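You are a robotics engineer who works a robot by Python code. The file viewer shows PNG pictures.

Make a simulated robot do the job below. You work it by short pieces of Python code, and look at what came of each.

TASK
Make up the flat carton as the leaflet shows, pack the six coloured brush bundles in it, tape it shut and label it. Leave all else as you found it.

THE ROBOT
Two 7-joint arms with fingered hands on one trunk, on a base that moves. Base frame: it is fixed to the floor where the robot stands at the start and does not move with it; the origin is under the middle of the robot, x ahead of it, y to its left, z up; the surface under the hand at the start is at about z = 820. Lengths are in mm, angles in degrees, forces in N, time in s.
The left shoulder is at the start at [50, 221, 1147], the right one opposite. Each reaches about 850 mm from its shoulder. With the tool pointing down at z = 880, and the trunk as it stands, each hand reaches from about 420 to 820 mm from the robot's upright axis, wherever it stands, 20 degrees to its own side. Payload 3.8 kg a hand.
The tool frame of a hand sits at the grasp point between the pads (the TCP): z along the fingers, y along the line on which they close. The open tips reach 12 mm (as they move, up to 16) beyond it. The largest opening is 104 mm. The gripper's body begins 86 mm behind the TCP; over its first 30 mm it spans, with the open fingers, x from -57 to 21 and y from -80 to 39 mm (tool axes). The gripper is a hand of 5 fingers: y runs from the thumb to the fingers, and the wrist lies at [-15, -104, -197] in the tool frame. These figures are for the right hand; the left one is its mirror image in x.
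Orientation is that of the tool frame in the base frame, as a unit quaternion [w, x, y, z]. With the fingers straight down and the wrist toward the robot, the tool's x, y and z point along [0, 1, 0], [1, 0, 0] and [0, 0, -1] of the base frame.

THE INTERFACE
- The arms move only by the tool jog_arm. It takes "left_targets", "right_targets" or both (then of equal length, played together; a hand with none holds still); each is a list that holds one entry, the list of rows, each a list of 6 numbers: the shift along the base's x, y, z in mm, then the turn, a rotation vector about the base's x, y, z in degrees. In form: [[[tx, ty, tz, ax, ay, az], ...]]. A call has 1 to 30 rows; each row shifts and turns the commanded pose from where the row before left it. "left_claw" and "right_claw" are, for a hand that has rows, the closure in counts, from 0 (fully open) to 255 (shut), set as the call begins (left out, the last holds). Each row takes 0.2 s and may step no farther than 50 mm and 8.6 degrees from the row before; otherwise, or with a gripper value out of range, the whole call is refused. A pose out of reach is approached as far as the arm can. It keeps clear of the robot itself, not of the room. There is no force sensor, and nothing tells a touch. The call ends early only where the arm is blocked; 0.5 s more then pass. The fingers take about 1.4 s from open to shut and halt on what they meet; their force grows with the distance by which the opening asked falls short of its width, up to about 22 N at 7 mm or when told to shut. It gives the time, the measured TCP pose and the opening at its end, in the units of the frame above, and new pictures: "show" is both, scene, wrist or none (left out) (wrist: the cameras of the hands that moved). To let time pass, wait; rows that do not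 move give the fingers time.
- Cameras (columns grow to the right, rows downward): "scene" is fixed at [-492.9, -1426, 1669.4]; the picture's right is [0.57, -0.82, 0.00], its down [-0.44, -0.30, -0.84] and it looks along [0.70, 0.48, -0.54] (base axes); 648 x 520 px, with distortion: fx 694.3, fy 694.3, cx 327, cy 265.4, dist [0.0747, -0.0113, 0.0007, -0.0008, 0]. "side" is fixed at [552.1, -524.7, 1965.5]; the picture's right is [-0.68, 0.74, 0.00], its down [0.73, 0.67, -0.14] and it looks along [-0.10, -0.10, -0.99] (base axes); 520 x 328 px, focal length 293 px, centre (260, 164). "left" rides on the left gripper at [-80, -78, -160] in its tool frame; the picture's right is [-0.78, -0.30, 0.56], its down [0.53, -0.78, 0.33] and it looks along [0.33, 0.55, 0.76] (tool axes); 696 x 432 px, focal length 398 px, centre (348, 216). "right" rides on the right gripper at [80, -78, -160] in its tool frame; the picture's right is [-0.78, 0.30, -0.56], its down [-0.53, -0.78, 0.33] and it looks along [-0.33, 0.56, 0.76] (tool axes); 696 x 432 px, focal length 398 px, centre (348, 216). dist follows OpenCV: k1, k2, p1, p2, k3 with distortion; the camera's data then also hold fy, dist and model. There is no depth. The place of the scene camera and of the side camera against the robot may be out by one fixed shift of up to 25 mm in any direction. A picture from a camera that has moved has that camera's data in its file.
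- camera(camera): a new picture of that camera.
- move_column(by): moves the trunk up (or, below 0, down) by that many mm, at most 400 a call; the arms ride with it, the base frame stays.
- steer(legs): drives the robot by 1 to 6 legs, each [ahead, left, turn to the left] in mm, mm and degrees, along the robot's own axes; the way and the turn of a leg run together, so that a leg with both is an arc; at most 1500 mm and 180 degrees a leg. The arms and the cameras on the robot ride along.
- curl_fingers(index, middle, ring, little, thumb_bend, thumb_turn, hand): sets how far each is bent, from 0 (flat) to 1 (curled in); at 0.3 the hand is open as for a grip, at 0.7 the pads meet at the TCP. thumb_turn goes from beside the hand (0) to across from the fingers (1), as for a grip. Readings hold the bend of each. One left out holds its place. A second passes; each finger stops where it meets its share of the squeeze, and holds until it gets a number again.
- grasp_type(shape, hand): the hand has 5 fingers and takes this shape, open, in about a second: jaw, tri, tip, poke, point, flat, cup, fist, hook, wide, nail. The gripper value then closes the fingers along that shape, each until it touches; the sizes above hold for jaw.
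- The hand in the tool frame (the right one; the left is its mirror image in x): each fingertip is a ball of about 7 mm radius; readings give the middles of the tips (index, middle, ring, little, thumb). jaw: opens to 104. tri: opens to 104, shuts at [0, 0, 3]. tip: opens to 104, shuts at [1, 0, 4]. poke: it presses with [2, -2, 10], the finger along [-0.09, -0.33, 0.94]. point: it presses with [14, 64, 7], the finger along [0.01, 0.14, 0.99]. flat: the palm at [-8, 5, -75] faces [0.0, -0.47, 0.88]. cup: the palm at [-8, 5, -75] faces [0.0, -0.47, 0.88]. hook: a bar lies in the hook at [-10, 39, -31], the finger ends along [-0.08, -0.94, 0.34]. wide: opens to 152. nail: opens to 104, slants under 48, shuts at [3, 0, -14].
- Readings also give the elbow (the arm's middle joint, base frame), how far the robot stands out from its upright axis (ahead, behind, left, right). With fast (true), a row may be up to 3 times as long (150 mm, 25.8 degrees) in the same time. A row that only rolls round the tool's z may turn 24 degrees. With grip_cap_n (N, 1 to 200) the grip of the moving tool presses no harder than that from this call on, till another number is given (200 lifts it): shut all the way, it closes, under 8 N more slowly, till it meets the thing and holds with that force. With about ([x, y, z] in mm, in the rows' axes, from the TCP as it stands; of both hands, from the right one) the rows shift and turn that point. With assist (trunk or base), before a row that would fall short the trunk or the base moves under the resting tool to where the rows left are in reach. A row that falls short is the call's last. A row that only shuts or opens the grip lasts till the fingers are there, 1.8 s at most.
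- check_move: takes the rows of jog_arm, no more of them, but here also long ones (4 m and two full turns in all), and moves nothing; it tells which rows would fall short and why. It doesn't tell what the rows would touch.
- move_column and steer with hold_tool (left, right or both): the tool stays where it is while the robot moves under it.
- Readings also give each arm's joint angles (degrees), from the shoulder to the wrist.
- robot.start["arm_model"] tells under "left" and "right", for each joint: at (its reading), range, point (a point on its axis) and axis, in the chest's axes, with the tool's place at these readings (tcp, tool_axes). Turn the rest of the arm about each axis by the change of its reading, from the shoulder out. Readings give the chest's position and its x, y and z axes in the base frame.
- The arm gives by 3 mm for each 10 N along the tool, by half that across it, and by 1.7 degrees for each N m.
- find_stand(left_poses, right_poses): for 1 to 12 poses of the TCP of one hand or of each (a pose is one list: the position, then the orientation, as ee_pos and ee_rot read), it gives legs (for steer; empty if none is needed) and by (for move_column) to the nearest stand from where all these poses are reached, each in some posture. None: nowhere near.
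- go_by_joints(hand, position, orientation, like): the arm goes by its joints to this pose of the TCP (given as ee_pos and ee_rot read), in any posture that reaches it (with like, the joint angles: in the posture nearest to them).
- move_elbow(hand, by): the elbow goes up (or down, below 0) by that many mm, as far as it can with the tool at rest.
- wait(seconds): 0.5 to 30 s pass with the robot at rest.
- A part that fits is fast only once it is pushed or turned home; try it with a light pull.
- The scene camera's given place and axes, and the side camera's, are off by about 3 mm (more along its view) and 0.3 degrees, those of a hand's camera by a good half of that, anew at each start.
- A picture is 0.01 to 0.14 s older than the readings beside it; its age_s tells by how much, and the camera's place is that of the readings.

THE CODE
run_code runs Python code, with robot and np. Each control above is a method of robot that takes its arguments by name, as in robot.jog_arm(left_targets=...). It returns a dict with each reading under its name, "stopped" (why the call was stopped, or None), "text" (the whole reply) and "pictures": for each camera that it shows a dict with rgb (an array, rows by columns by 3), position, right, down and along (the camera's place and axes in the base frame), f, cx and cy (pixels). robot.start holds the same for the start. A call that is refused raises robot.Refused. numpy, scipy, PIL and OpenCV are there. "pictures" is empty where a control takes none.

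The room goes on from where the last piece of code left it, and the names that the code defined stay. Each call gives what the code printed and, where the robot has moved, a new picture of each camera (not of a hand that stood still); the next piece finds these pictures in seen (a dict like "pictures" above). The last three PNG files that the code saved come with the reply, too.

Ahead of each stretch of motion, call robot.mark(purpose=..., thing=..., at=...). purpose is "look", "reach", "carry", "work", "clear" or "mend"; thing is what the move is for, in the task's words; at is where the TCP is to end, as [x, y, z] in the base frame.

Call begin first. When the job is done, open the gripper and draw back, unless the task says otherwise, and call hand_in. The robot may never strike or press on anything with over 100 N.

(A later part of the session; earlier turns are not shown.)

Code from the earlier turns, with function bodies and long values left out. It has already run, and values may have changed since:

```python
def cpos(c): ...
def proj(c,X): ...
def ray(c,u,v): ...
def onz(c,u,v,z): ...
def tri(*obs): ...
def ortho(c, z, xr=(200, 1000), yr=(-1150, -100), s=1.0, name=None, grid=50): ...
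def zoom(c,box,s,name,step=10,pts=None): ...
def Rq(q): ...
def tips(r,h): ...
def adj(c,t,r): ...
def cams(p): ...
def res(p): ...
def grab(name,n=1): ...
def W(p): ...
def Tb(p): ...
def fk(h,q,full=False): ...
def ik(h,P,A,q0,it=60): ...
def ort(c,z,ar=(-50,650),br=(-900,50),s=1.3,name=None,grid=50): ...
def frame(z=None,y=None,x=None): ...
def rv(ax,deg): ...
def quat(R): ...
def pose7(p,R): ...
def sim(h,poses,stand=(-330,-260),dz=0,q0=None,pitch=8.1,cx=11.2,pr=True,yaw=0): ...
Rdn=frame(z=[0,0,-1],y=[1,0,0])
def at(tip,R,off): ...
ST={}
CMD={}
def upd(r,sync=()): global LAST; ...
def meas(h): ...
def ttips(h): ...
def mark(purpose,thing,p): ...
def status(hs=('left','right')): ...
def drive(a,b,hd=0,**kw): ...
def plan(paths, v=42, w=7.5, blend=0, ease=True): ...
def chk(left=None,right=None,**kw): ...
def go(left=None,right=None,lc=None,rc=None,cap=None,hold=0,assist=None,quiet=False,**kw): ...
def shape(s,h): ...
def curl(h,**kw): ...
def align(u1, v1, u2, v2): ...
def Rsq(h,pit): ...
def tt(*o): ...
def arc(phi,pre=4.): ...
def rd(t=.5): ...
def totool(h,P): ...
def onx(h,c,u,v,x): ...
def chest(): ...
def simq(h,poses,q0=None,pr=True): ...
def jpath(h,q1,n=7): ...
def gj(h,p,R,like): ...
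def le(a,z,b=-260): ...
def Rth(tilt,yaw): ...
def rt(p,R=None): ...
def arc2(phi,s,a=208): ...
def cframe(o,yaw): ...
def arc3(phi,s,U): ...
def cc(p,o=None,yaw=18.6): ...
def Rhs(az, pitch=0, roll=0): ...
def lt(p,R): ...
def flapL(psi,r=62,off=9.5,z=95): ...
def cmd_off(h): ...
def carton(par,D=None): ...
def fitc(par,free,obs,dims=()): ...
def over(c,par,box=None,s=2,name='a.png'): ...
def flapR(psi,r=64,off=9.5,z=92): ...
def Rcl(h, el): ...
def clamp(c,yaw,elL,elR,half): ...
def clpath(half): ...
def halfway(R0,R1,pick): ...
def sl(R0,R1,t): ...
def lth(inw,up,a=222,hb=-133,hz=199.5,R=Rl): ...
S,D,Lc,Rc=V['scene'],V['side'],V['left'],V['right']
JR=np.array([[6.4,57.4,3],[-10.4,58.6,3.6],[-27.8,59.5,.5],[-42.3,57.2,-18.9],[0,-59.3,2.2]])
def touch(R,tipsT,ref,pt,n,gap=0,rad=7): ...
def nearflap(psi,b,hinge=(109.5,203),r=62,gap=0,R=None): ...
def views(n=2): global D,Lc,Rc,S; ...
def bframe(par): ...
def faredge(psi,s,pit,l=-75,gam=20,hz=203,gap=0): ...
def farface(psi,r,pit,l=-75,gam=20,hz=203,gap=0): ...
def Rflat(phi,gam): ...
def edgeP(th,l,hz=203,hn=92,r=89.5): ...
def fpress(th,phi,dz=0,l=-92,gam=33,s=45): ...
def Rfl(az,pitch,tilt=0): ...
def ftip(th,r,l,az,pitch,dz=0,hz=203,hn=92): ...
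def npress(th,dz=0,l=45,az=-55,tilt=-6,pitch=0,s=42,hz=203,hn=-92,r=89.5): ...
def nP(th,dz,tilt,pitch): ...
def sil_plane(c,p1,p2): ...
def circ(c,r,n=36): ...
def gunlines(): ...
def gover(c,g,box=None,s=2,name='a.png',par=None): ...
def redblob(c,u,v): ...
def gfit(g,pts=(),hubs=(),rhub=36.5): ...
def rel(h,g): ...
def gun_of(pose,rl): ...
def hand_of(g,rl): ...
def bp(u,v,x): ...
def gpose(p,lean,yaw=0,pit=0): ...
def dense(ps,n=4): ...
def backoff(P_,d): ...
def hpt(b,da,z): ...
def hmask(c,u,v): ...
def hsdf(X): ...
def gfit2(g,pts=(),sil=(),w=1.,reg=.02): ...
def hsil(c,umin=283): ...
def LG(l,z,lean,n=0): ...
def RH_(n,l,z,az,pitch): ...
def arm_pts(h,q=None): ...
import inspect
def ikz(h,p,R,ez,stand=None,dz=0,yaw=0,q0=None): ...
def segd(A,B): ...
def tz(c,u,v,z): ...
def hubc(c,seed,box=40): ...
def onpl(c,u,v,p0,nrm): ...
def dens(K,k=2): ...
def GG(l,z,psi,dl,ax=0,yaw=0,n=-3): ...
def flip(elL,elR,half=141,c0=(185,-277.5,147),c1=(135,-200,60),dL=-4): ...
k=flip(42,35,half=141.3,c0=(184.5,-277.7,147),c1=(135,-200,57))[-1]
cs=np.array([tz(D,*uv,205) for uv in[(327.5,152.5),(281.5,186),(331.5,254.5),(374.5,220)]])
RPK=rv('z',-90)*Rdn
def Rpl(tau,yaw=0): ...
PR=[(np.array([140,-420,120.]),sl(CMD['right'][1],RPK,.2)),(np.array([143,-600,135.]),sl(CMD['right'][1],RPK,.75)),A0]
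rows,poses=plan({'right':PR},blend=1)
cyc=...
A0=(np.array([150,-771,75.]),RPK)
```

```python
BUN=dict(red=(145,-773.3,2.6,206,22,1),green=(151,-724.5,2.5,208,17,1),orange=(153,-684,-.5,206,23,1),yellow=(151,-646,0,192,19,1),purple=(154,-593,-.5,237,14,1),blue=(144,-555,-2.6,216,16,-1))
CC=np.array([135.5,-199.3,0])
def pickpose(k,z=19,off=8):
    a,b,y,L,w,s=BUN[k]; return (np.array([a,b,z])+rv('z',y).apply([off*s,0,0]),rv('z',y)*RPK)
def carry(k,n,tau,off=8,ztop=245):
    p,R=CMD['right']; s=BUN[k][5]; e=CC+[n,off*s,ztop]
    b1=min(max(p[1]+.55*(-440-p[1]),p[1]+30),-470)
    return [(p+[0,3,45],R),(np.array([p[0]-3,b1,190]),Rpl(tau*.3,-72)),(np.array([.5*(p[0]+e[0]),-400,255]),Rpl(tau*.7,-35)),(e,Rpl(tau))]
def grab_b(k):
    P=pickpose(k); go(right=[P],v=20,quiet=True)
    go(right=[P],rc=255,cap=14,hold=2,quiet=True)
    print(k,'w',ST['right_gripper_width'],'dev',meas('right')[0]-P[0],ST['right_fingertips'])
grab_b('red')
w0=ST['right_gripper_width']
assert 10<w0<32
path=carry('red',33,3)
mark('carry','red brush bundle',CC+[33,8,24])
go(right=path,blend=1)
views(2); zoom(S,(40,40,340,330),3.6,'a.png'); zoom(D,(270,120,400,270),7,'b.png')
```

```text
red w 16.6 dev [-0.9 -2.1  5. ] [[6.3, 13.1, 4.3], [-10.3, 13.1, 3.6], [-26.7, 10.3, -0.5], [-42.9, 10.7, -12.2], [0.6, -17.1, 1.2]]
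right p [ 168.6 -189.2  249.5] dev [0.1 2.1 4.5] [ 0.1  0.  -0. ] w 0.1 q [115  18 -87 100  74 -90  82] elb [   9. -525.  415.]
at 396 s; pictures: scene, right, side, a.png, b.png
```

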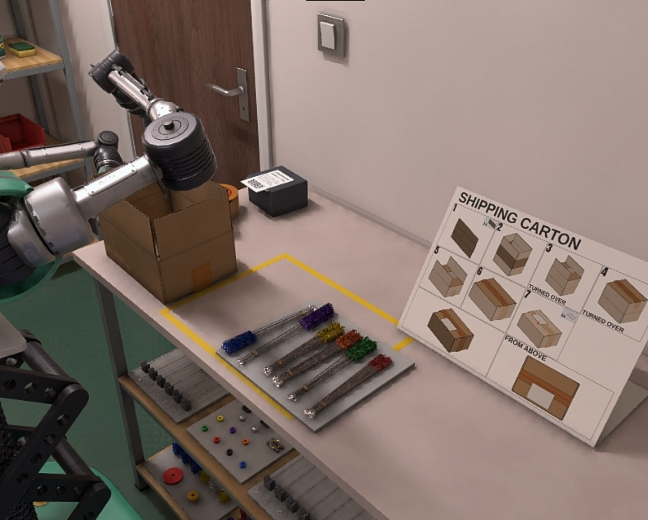

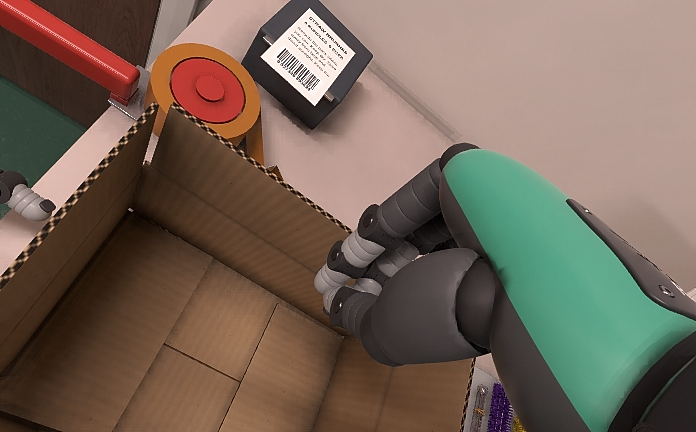

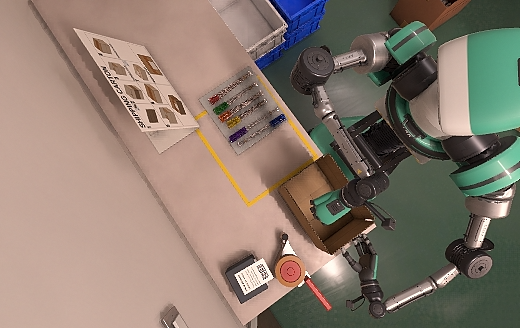

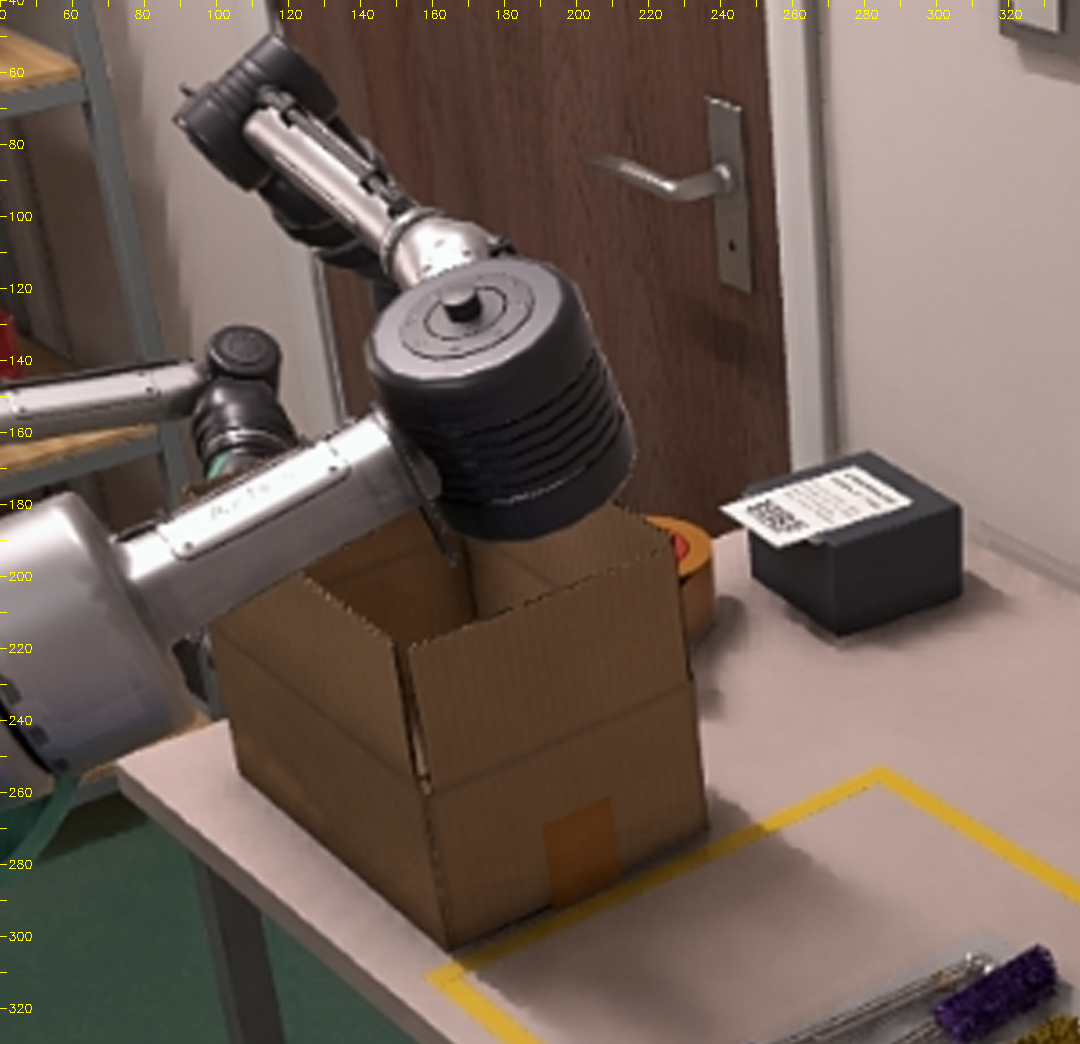

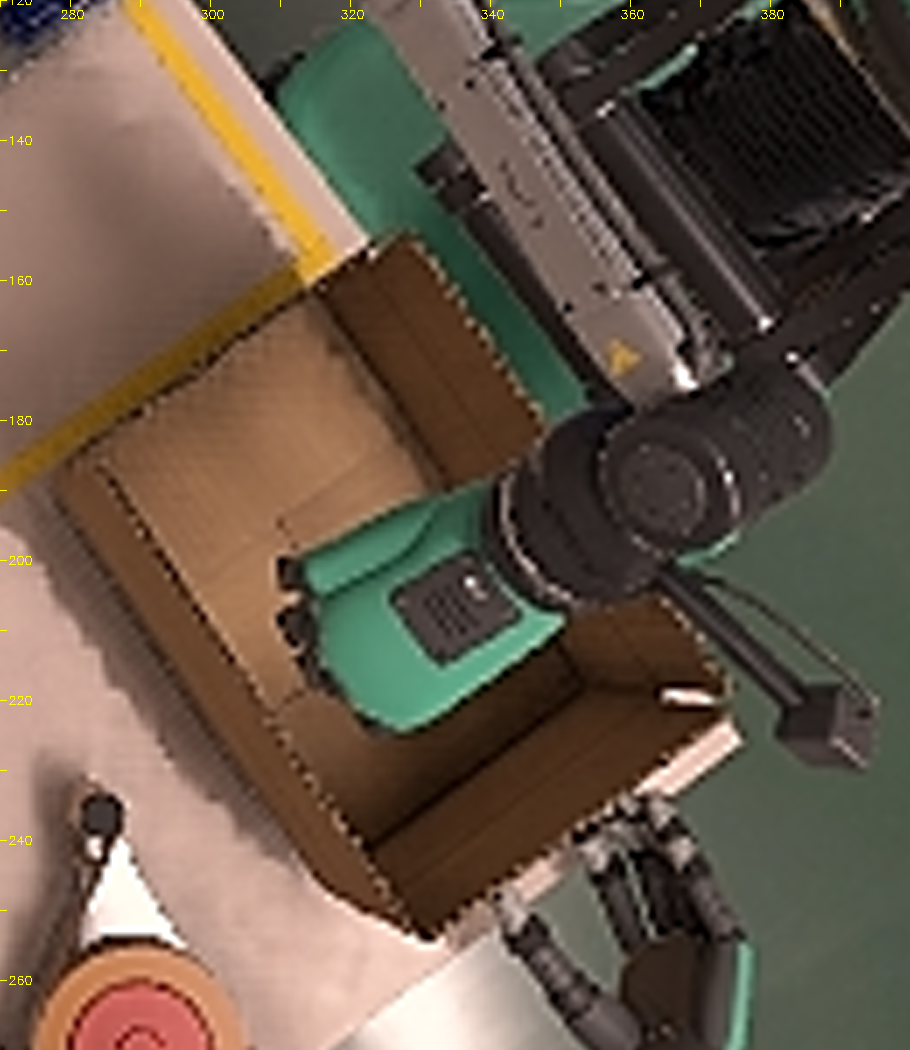

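```python
rd(); status(['right']); print(ST['chest position'])
views(6)
zoom(S,(280,330,430,440),8,'a.png'); zoom(D,(190,55,300,165),9,'b.png')
ort(D,16,(0,310),(-830,-500),3.4,'c.png',grid=50);
```

```text
right p [ 168.7 -189.3  249.4] dev [0.2 2.  4.4] [ 0.2 -0.  -0. ] w 0.1 q [115  18 -87 100  74 -90  82] elb [   7. -526.  414.]
[-34.3, -307.1, 1156.2]
at 396 s; pictures: scene, side, a.png, b.png, c.png
```

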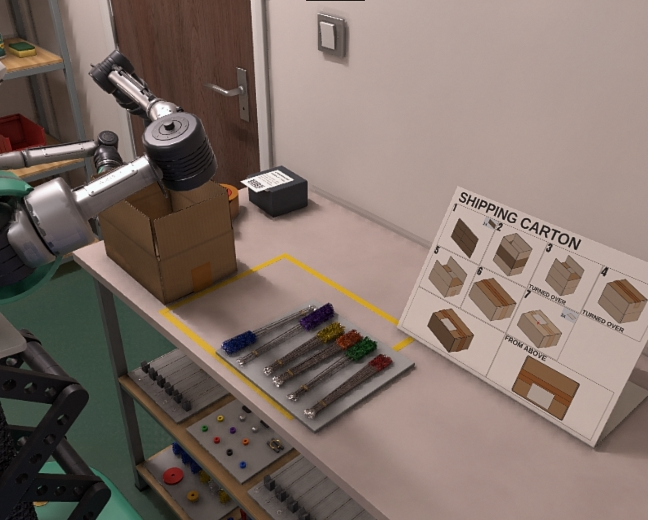

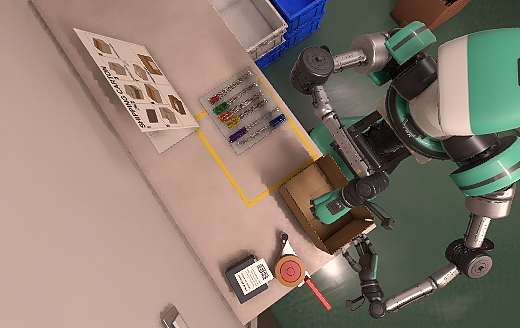

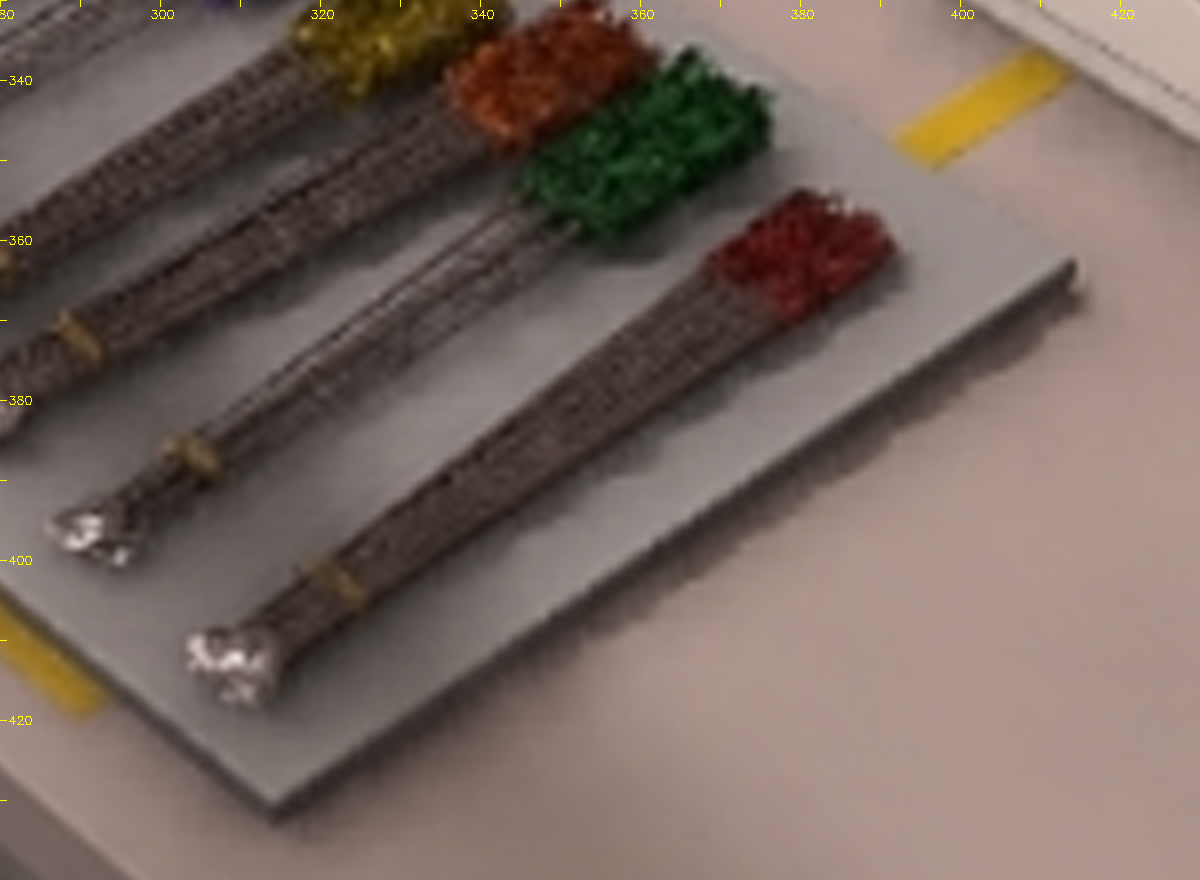

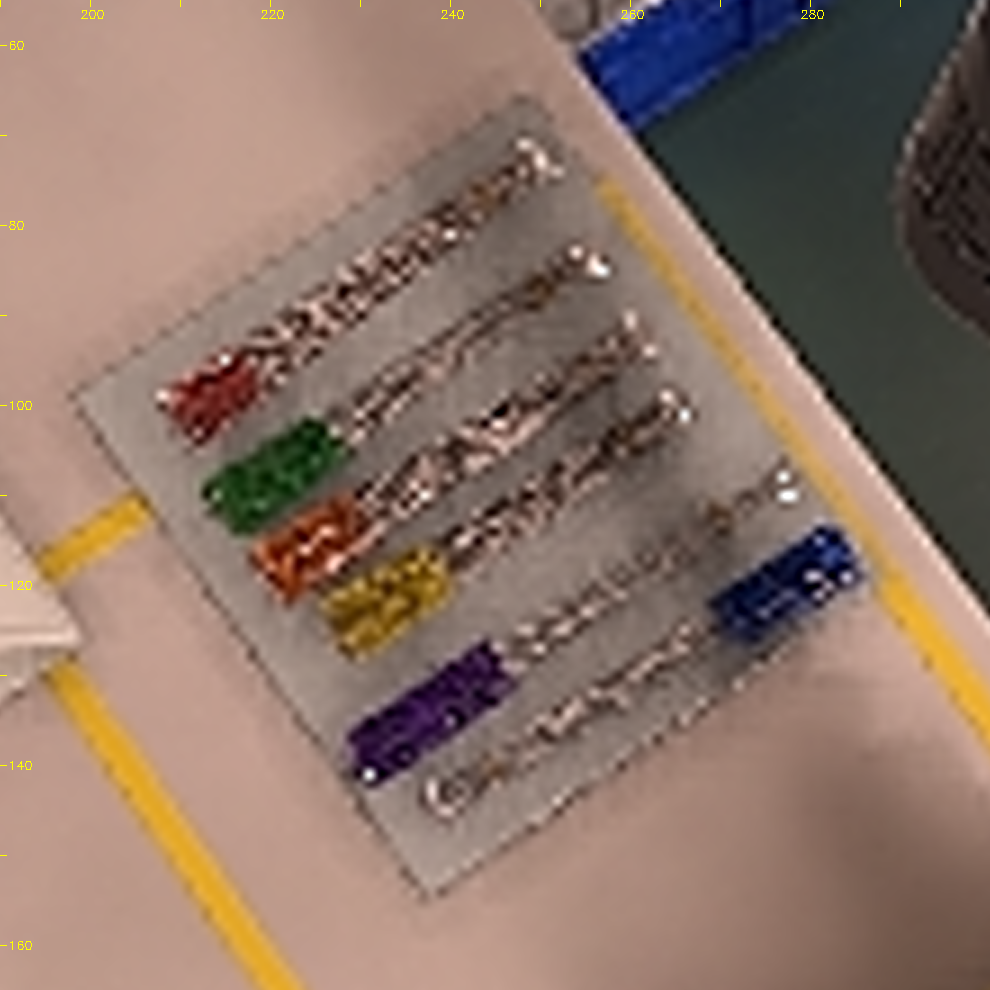

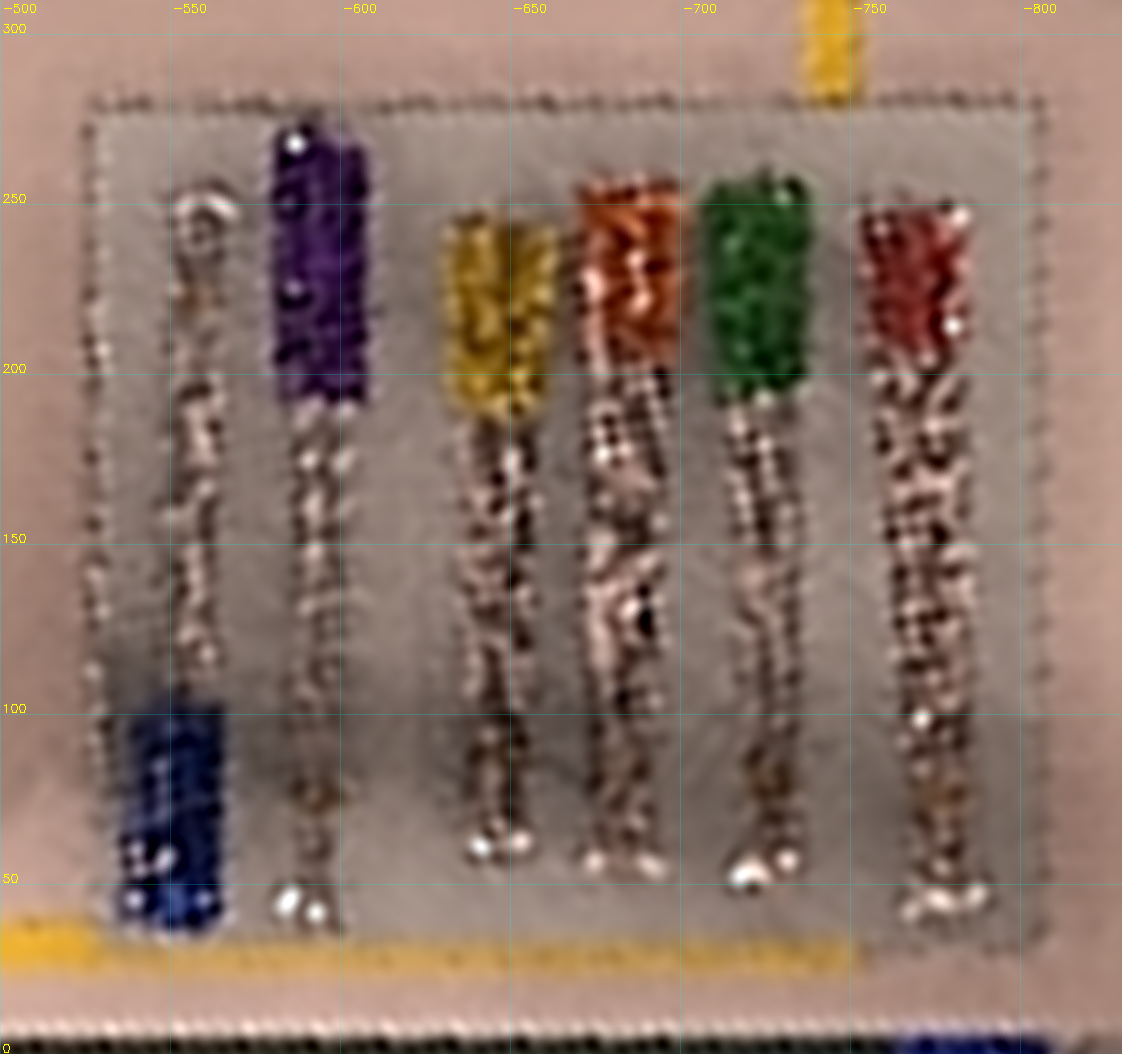

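```python
CMD['right']=(CMD['right'][0]+[0,0,3.6],CMD['right'][1])
BUN['red']=(146,-772.5,2.4,206,22,1)
def pickpose(k,z=16.5,off=8):
    a,b,y,L,w,s=BUN[k]; return (np.array([a,b,z])+rv('z',y).apply([off*s,0,0]),Rpl(-4,y-90))
def togo(k,claw,purpose='reach'):
    P=pickpose(k); p,R=CMD['right']; mark(purpose,k+' brush bundle',P[0]); path=[]
    if p[2]<225: path.append((np.array([p[0],p[1],235]),R))
    path+=[(np.array([.5*(p[0]+P[0][0]),-385,248]),Rpl(4,-32)),(np.array([P[0][0],P[0][1]+(-385-P[0][1])*.2,130]),Rpl(-3,-82)),(P[0]+[0,0,32],P[1])]
    go(right=path,blend=1,rc=claw)
def grab_b(k,cap=16):
    P=pickpose(k); d=meas('right')[0]-CMD['right'][0]; P=(P[0]-np.array([d[0],d[1],0])*.6,P[1])
    go(right=[P],v=14,quiet=True); print('down',meas('right')[0].round(1),ttips('right')[[0,1,4],2].round(1))
    go(right=[P],rc=255,cap=cap,hold=2,quiet=True)
    print(k,'w',ST['right_gripper_width'],'dev',meas('right')[0]-P[0],ttips('right')[[0,1,4],2].round(1))
    mark('carry',k+' brush bundle',CC+[0,8,25])
    go(right=[(P[0]+[0,2,32],P[1])],v=14,quiet=True); print('lifted w',ST['right_gripper_width'])
togo('red',148,'mend')
grab_b('red')
views(2); zoom(S,(260,280,430,440),6,'a.png');
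```

```text
right p [ 151.9 -772.4   43.9] dev [-2.1 -0.2 -4.6] [-0.   0.   0.1] w 42.8 q [  98   77 -106   98   49  -90  114] elb [-178. -740.  323.]
down [ 156.  -772.5   21.9] [19.3 20.4 17.4]
red w 9.4 dev [1.7 2.5 6.9] [20.9 19.6 18.6]
lifted w 4.2
at 405 s; pictures: scene, right, side, a.png
```

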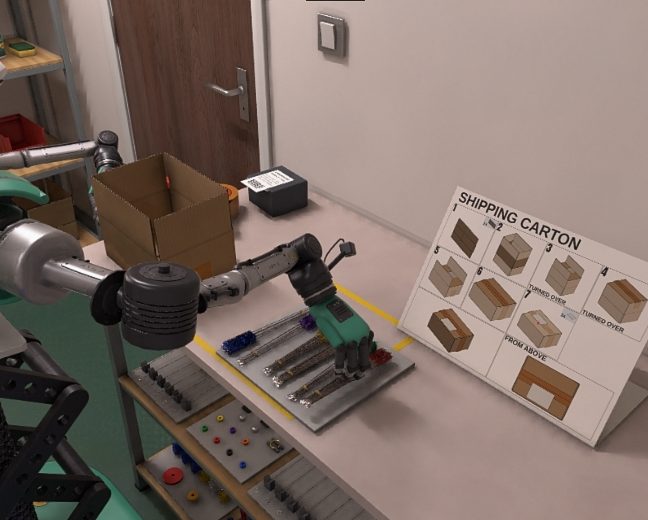

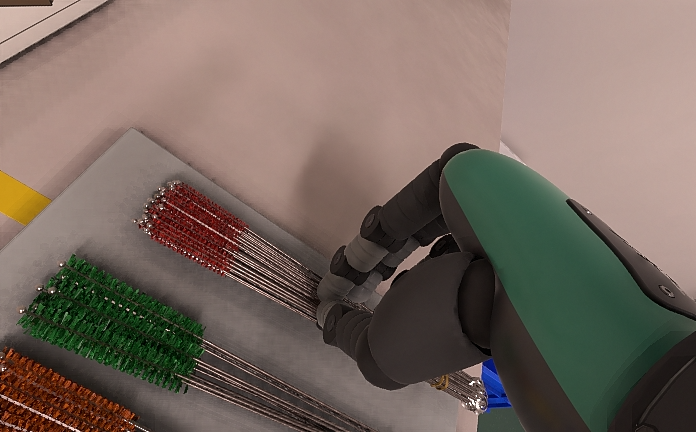

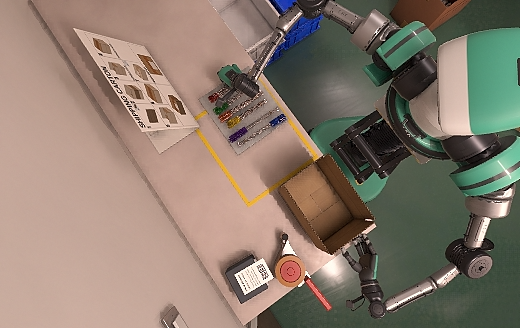

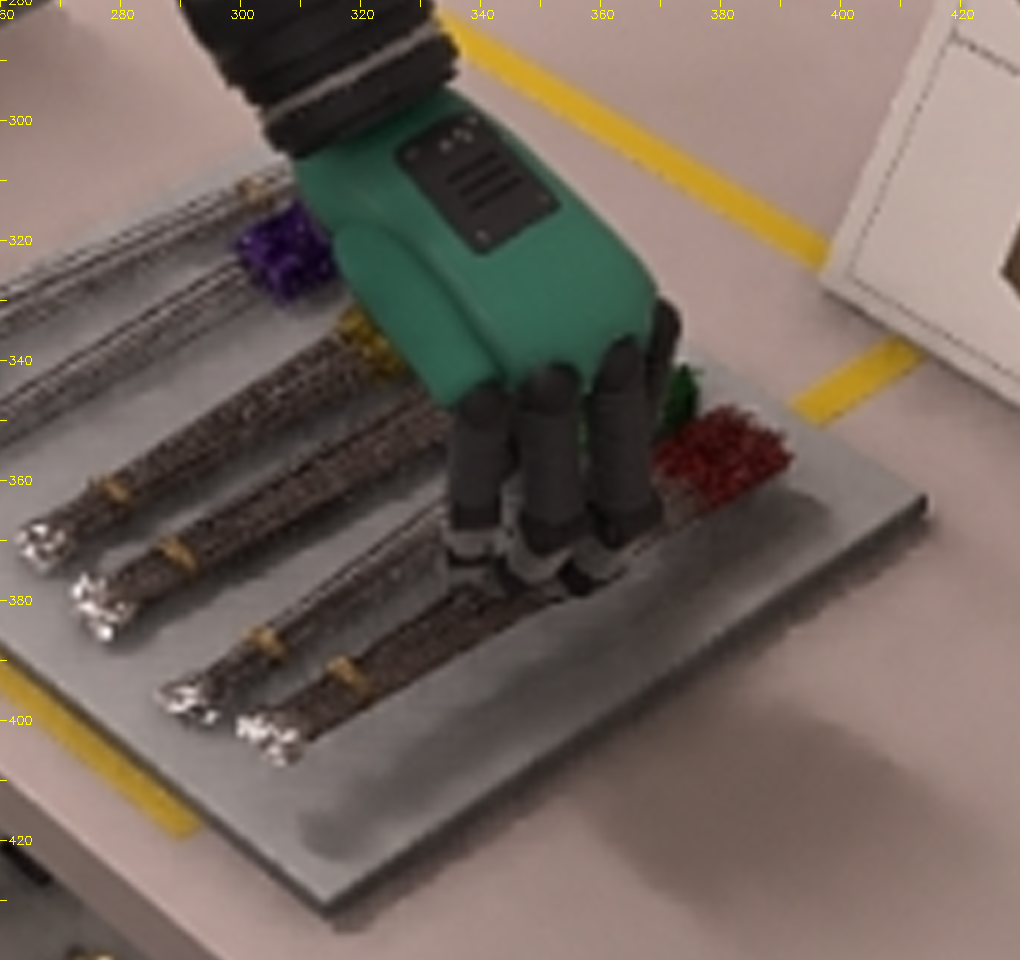

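```python
rd(); status(['right']); print(ST['right_fingertips'],ST['right_bend'],ttips('right').round(1))
views(4)
zoom(Rc,(220,200,420,380),5.5,'a.png',pts=W(ttips('right'))); zoom(S,(290,340,400,420),10,'b.png',pts=W(ttips('right')))
print(tt((Rc,441,382),(S,318,392.5)), tt((Rc,133,128),(S,414.3,362.3),(D,198.3,99)))
```

```text
right p [ 154.2 -772.9   45.9] dev [-1.  -2.8 -2.6] [-0.1 -0.2  0. ] w 4.2 q [ 100   77 -107   98   50  -90  114] elb [-169. -739.  324.]
[[5.3, -2.6, 0.7], [-12.1, 9.0, 6.4], [-26.4, 0.5, -0.2], [-41.9, 2.4, -11.7], [0.1, -11.3, 1.6]] [0.73, 0.67, 0.72, 0.72, 0.64, 1.0] [[ 159.4 -770.1   45. ]
 [ 142.5 -782.8   40.1]
 [ 127.8 -774.5   46. ]
 [ 112.3 -776.2   57.6]
 [ 153.8 -761.7   43.5]]
[  71.1 -766.8   35.4] [2.1, 2.1]
[ 276.7 -807.7    7.9] [1.2, 0.6, 1.5]
[  71.1 -766.8   35.4] [ 276.7 -807.7    7.9]
at 405 s; pictures: scene, side, a.png, b.png
```

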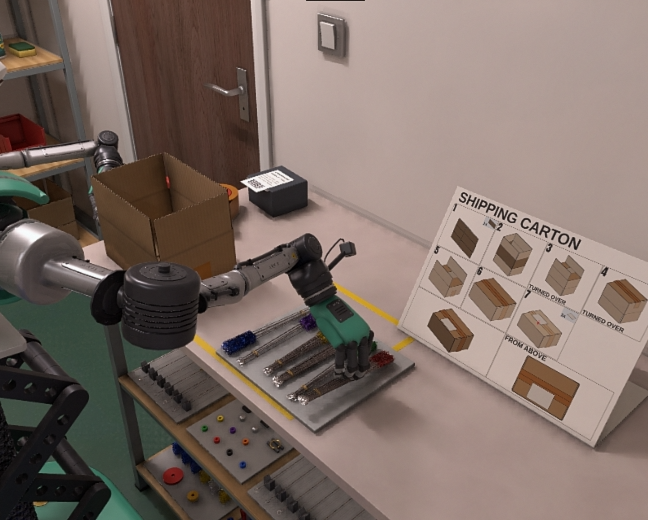

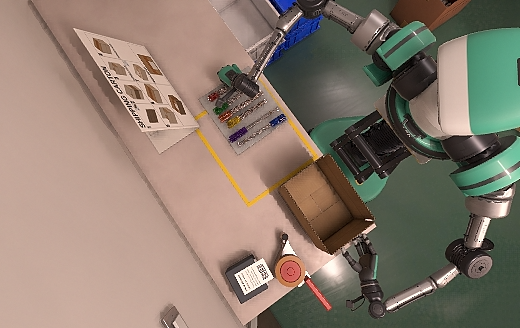

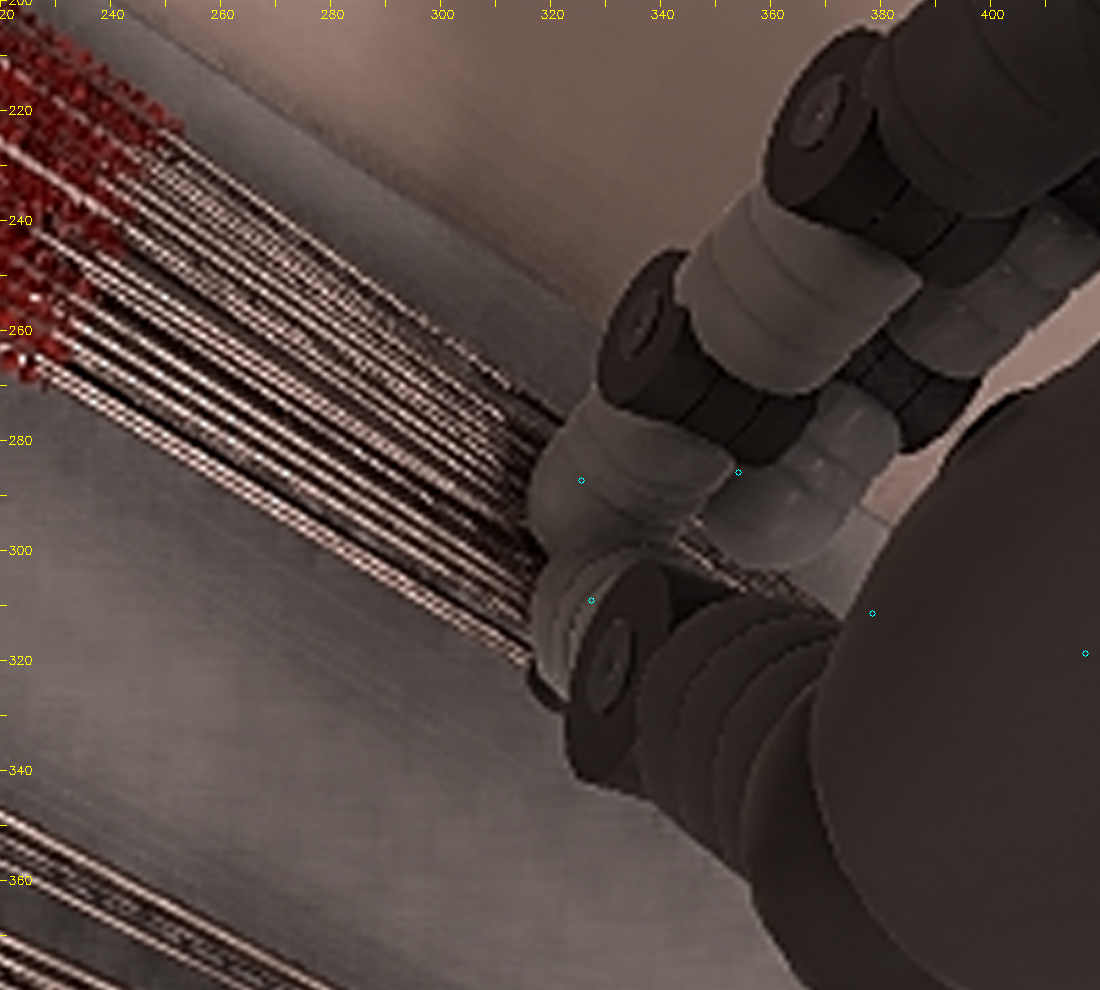

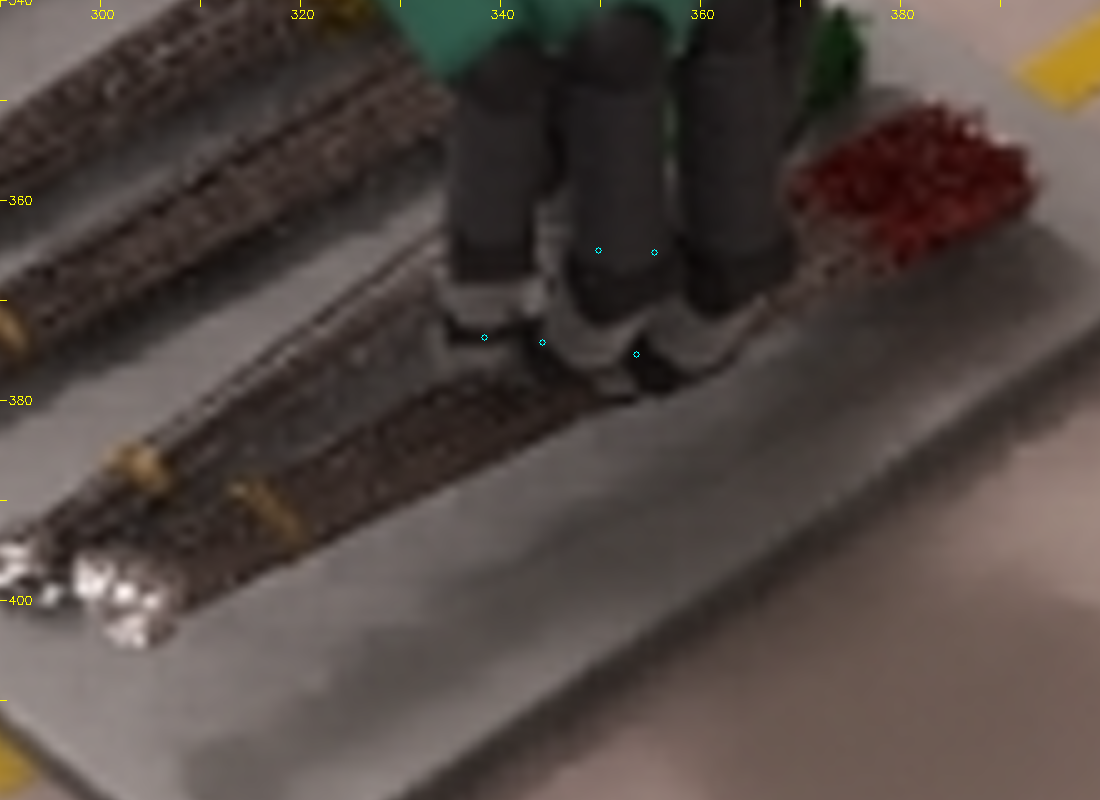

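```python
mark('mend','red brush bundle',pickpose('red',24)[0])
P=CMD['right']
go(right=[(P[0]+[0,0,-23],P[1])],v=12,quiet=True)
Pn=(np.array([160,-772,52.]),Rpl(0,-88))
go(right=[CMD['right'],(P[0]+[0,0,-20],P[1]),Pn],rc=165,v=8,quiet=True)
shape('nail','right')
go(right=[Pn],rc=168); print(ST['right_fingertips'],ST['right_bend'])
views(4)
ort(Rc,16,(0,310),(-830,-600),3.4,'a.png',grid=50); zoom(Rc,(200,150,500,400),4,'b.png',pts=W(ttips('right'))); zoom(S,(290,320,400,420),9,'c.png',pts=W(ttips('right')));
```

```text
right nail [0.31, 0.91, 0.93, 0.93, 0.33, 0.97] [[0.2, 58.5, 1.5], [-8.7, -5.4, -44.2], [-24.3, -7.8, -50.7], [-35.8, -8.1, -57.3], [-0.3, -59.3, 2.0]]
right p [ 158.9 -773.    50.1] dev [-1.1 -1.  -1.9] [ 0.1 -0.1 -0. ] w 32.6 q [  99   77 -105   95   54  -88  111] elb [-172. -740.  323.]
[[3.2, 18.6, -15.7], [-9.0, -4.4, -48.6], [-25.4, -7.0, -56.5], [-35.9, -7.4, -64.3], [0.4, -23.0, -16.8]] [0.72, 0.94, 0.96, 0.97, 0.48, 1.0]
at 411 s; pictures: scene, right, side, a.png, b.png, c.png
```

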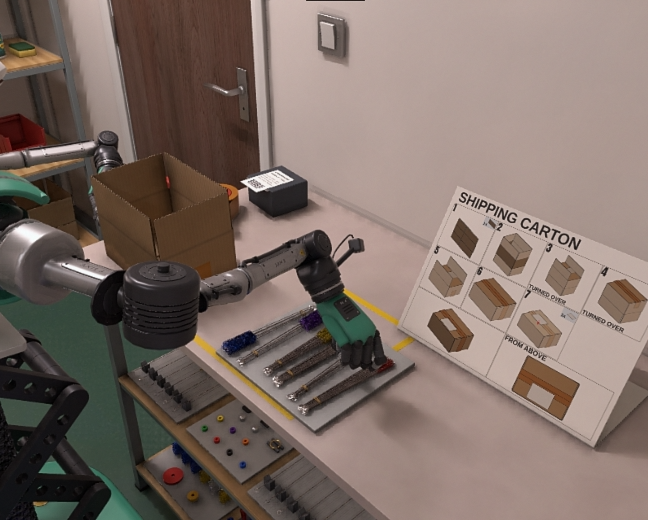

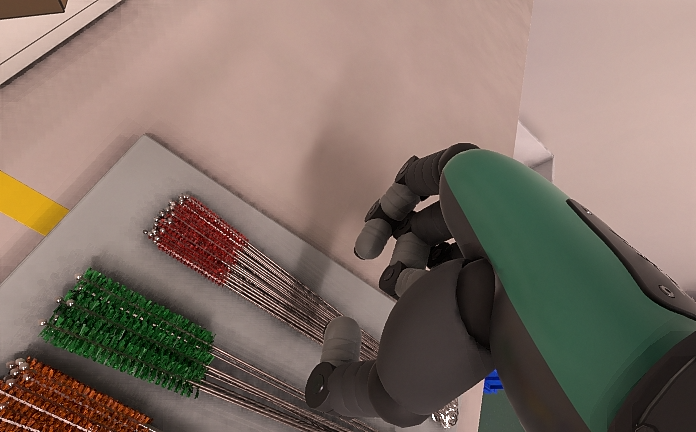

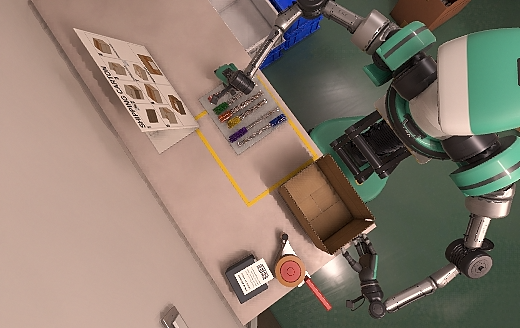

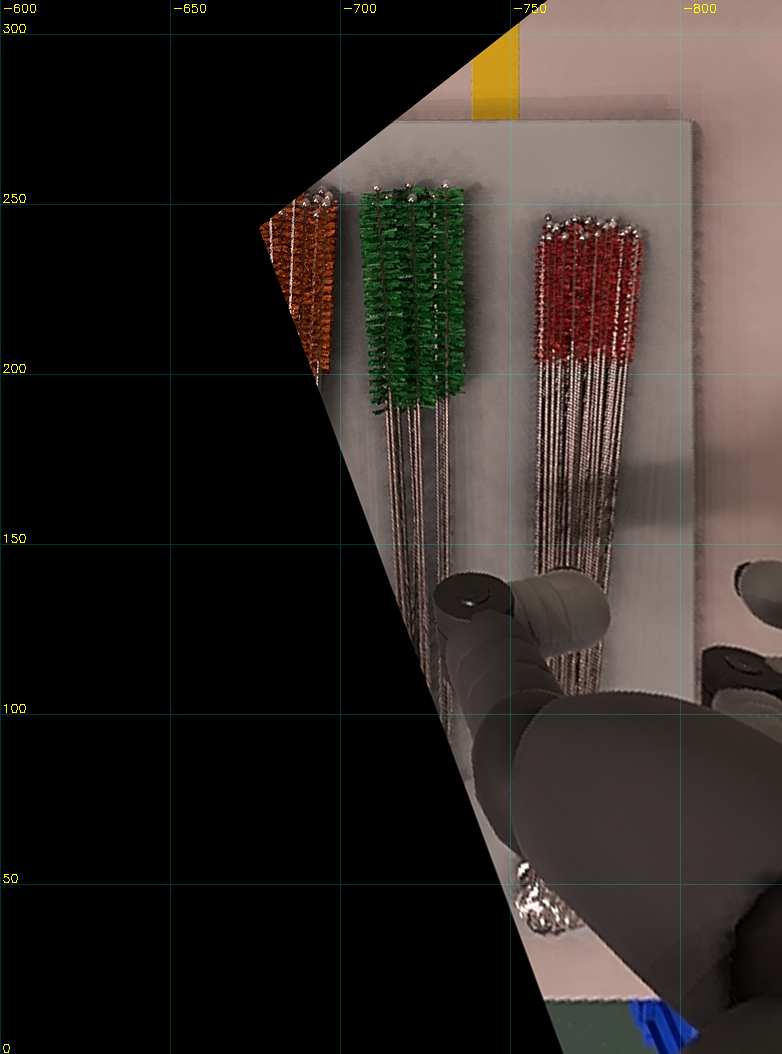

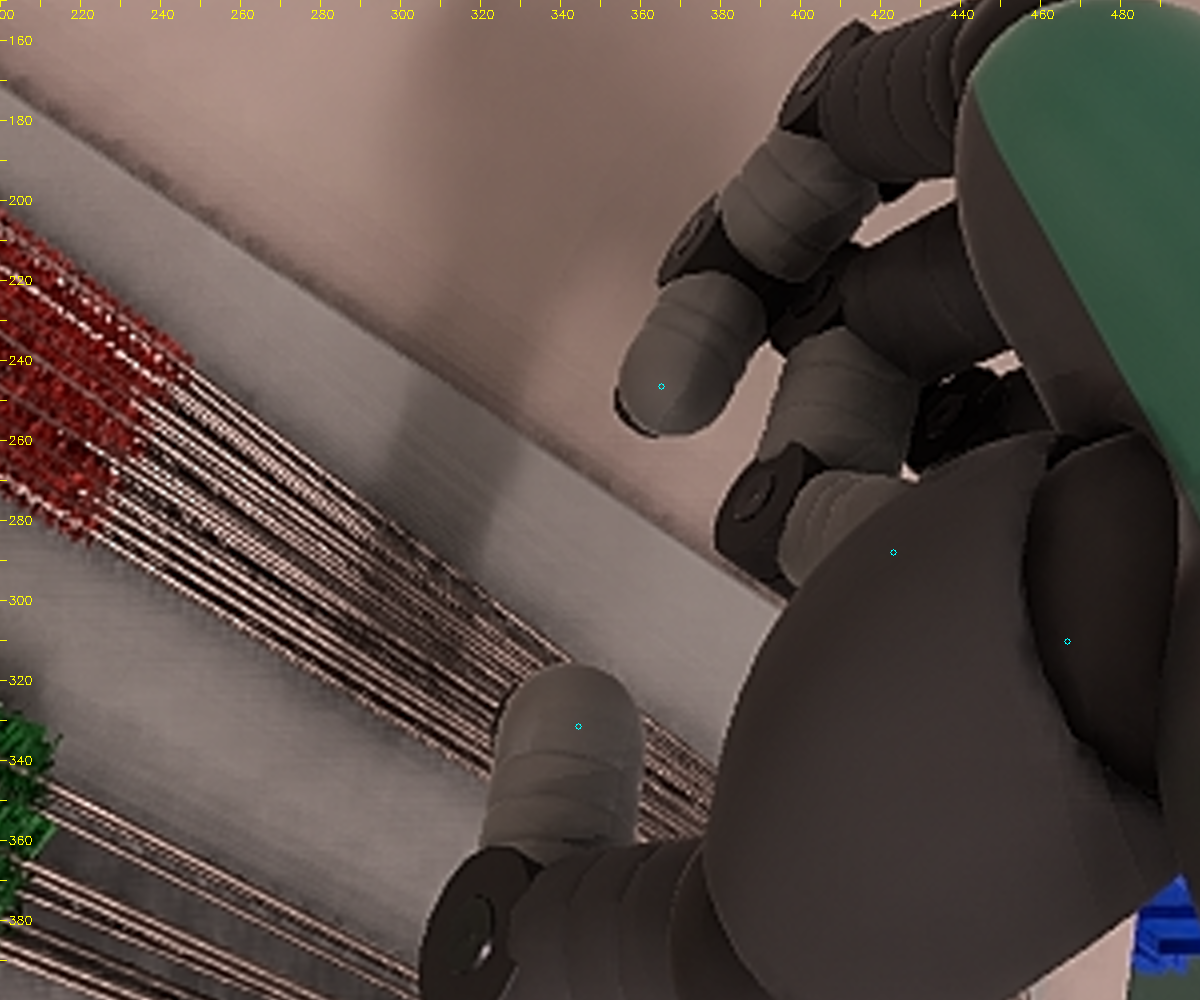

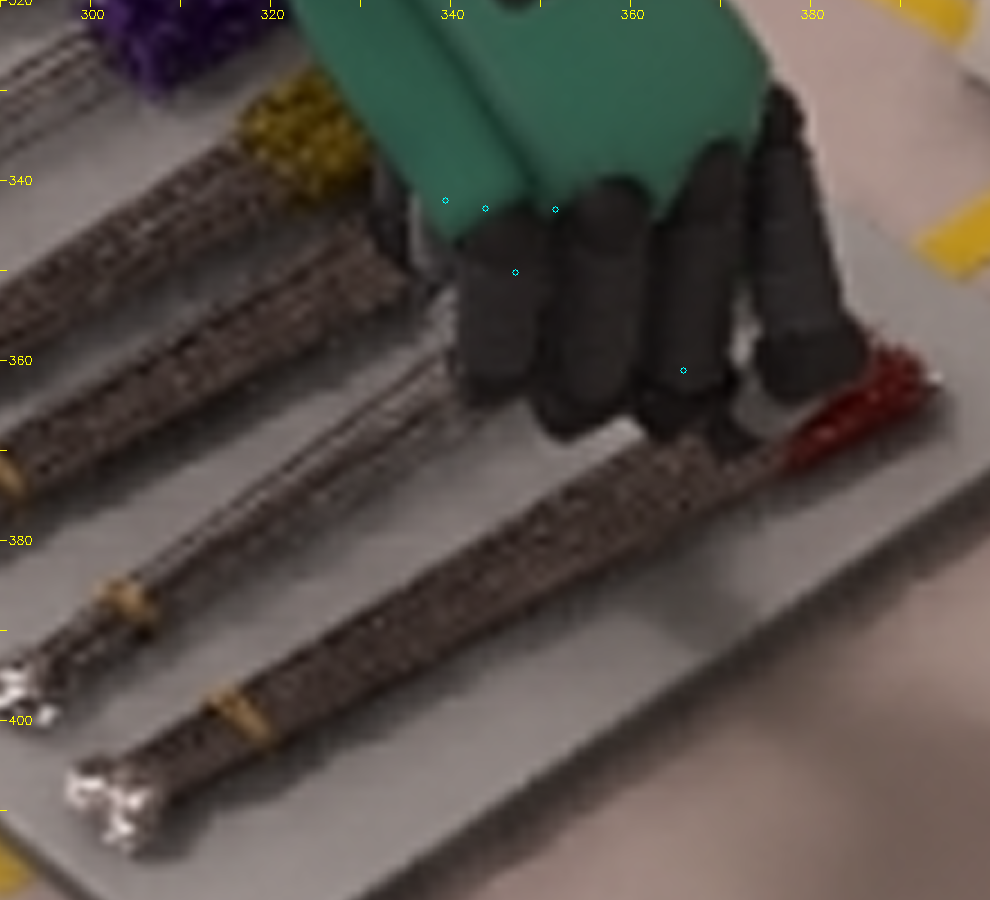

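```python
BUN['red']=(142,-767.5,-3.3,206,23,1)
OFF=dict(red=18,green=26,orange=18,yellow=22,purple=16,blue=22)
NT=np.array([1.8,-2,-16.])
def pickpose(k,z=13.5):
    a,b,y,L,w,s=BUN[k]; R=Rpl(0,y-90); return (np.array([a,b,z])+rv('z',y).apply([OFF[k]*s,0,0])-R.apply(NT),R)
def grab_b(k,cap=14,claw=None,pre=False):
    P=pickpose(k)
    if pre: go(right=[(P[0]+[0,0,28],P[1])],rc=claw,v=14,quiet=True)
    d=meas('right')[0]-CMD['right'][0]; P=(P[0]-np.array([d[0],d[1],0])*.5,P[1])
    go(right=[P],v=12,quiet=True); print('down',ttips('right')[[0,4]].round(1).tolist(),'dev',meas('right')[0]-P[0])
    go(right=[P],rc=255,cap=cap,hold=2,quiet=True)
    print(k,'w',ST['right_gripper_width'],'dev',meas('right')[0]-P[0],ttips('right')[[0,4]].round(1).tolist())
    mark('carry',k+' brush bundle',CC+[0,8,10])
    go(right=[(P[0]+[0,1,34],P[1])],v=10,quiet=True); print('lifted w',ST['right_gripper_width'],ST['right_fingertips'][0],ST['right_fingertips'][4])
mark('reach','red brush bundle',pickpose('red')[0])
grab_b('red',claw=154,pre=True)
views(2); zoom(S,(260,280,430,440),6,'a.png'); zoom(Rc,(100,100,520,432),2.8,'b.png',pts=W(ttips('right')));
```

```text
down [[159.8, -796.7, 22.4], [161.4, -742.3, 24.9]] dev [ 1.1  2.  10.9]
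red w 15.7 dev [2.3 2.8 9.8] [[163.2, -782.0, 20.2], [162.7, -750.3, 22.8]]
lifted w 14.2 [3.0, 14.4, -13.1] [3.7, -17.8, -14.0]
at 417 s; pictures: scene, right, side, a.png, b.png
```

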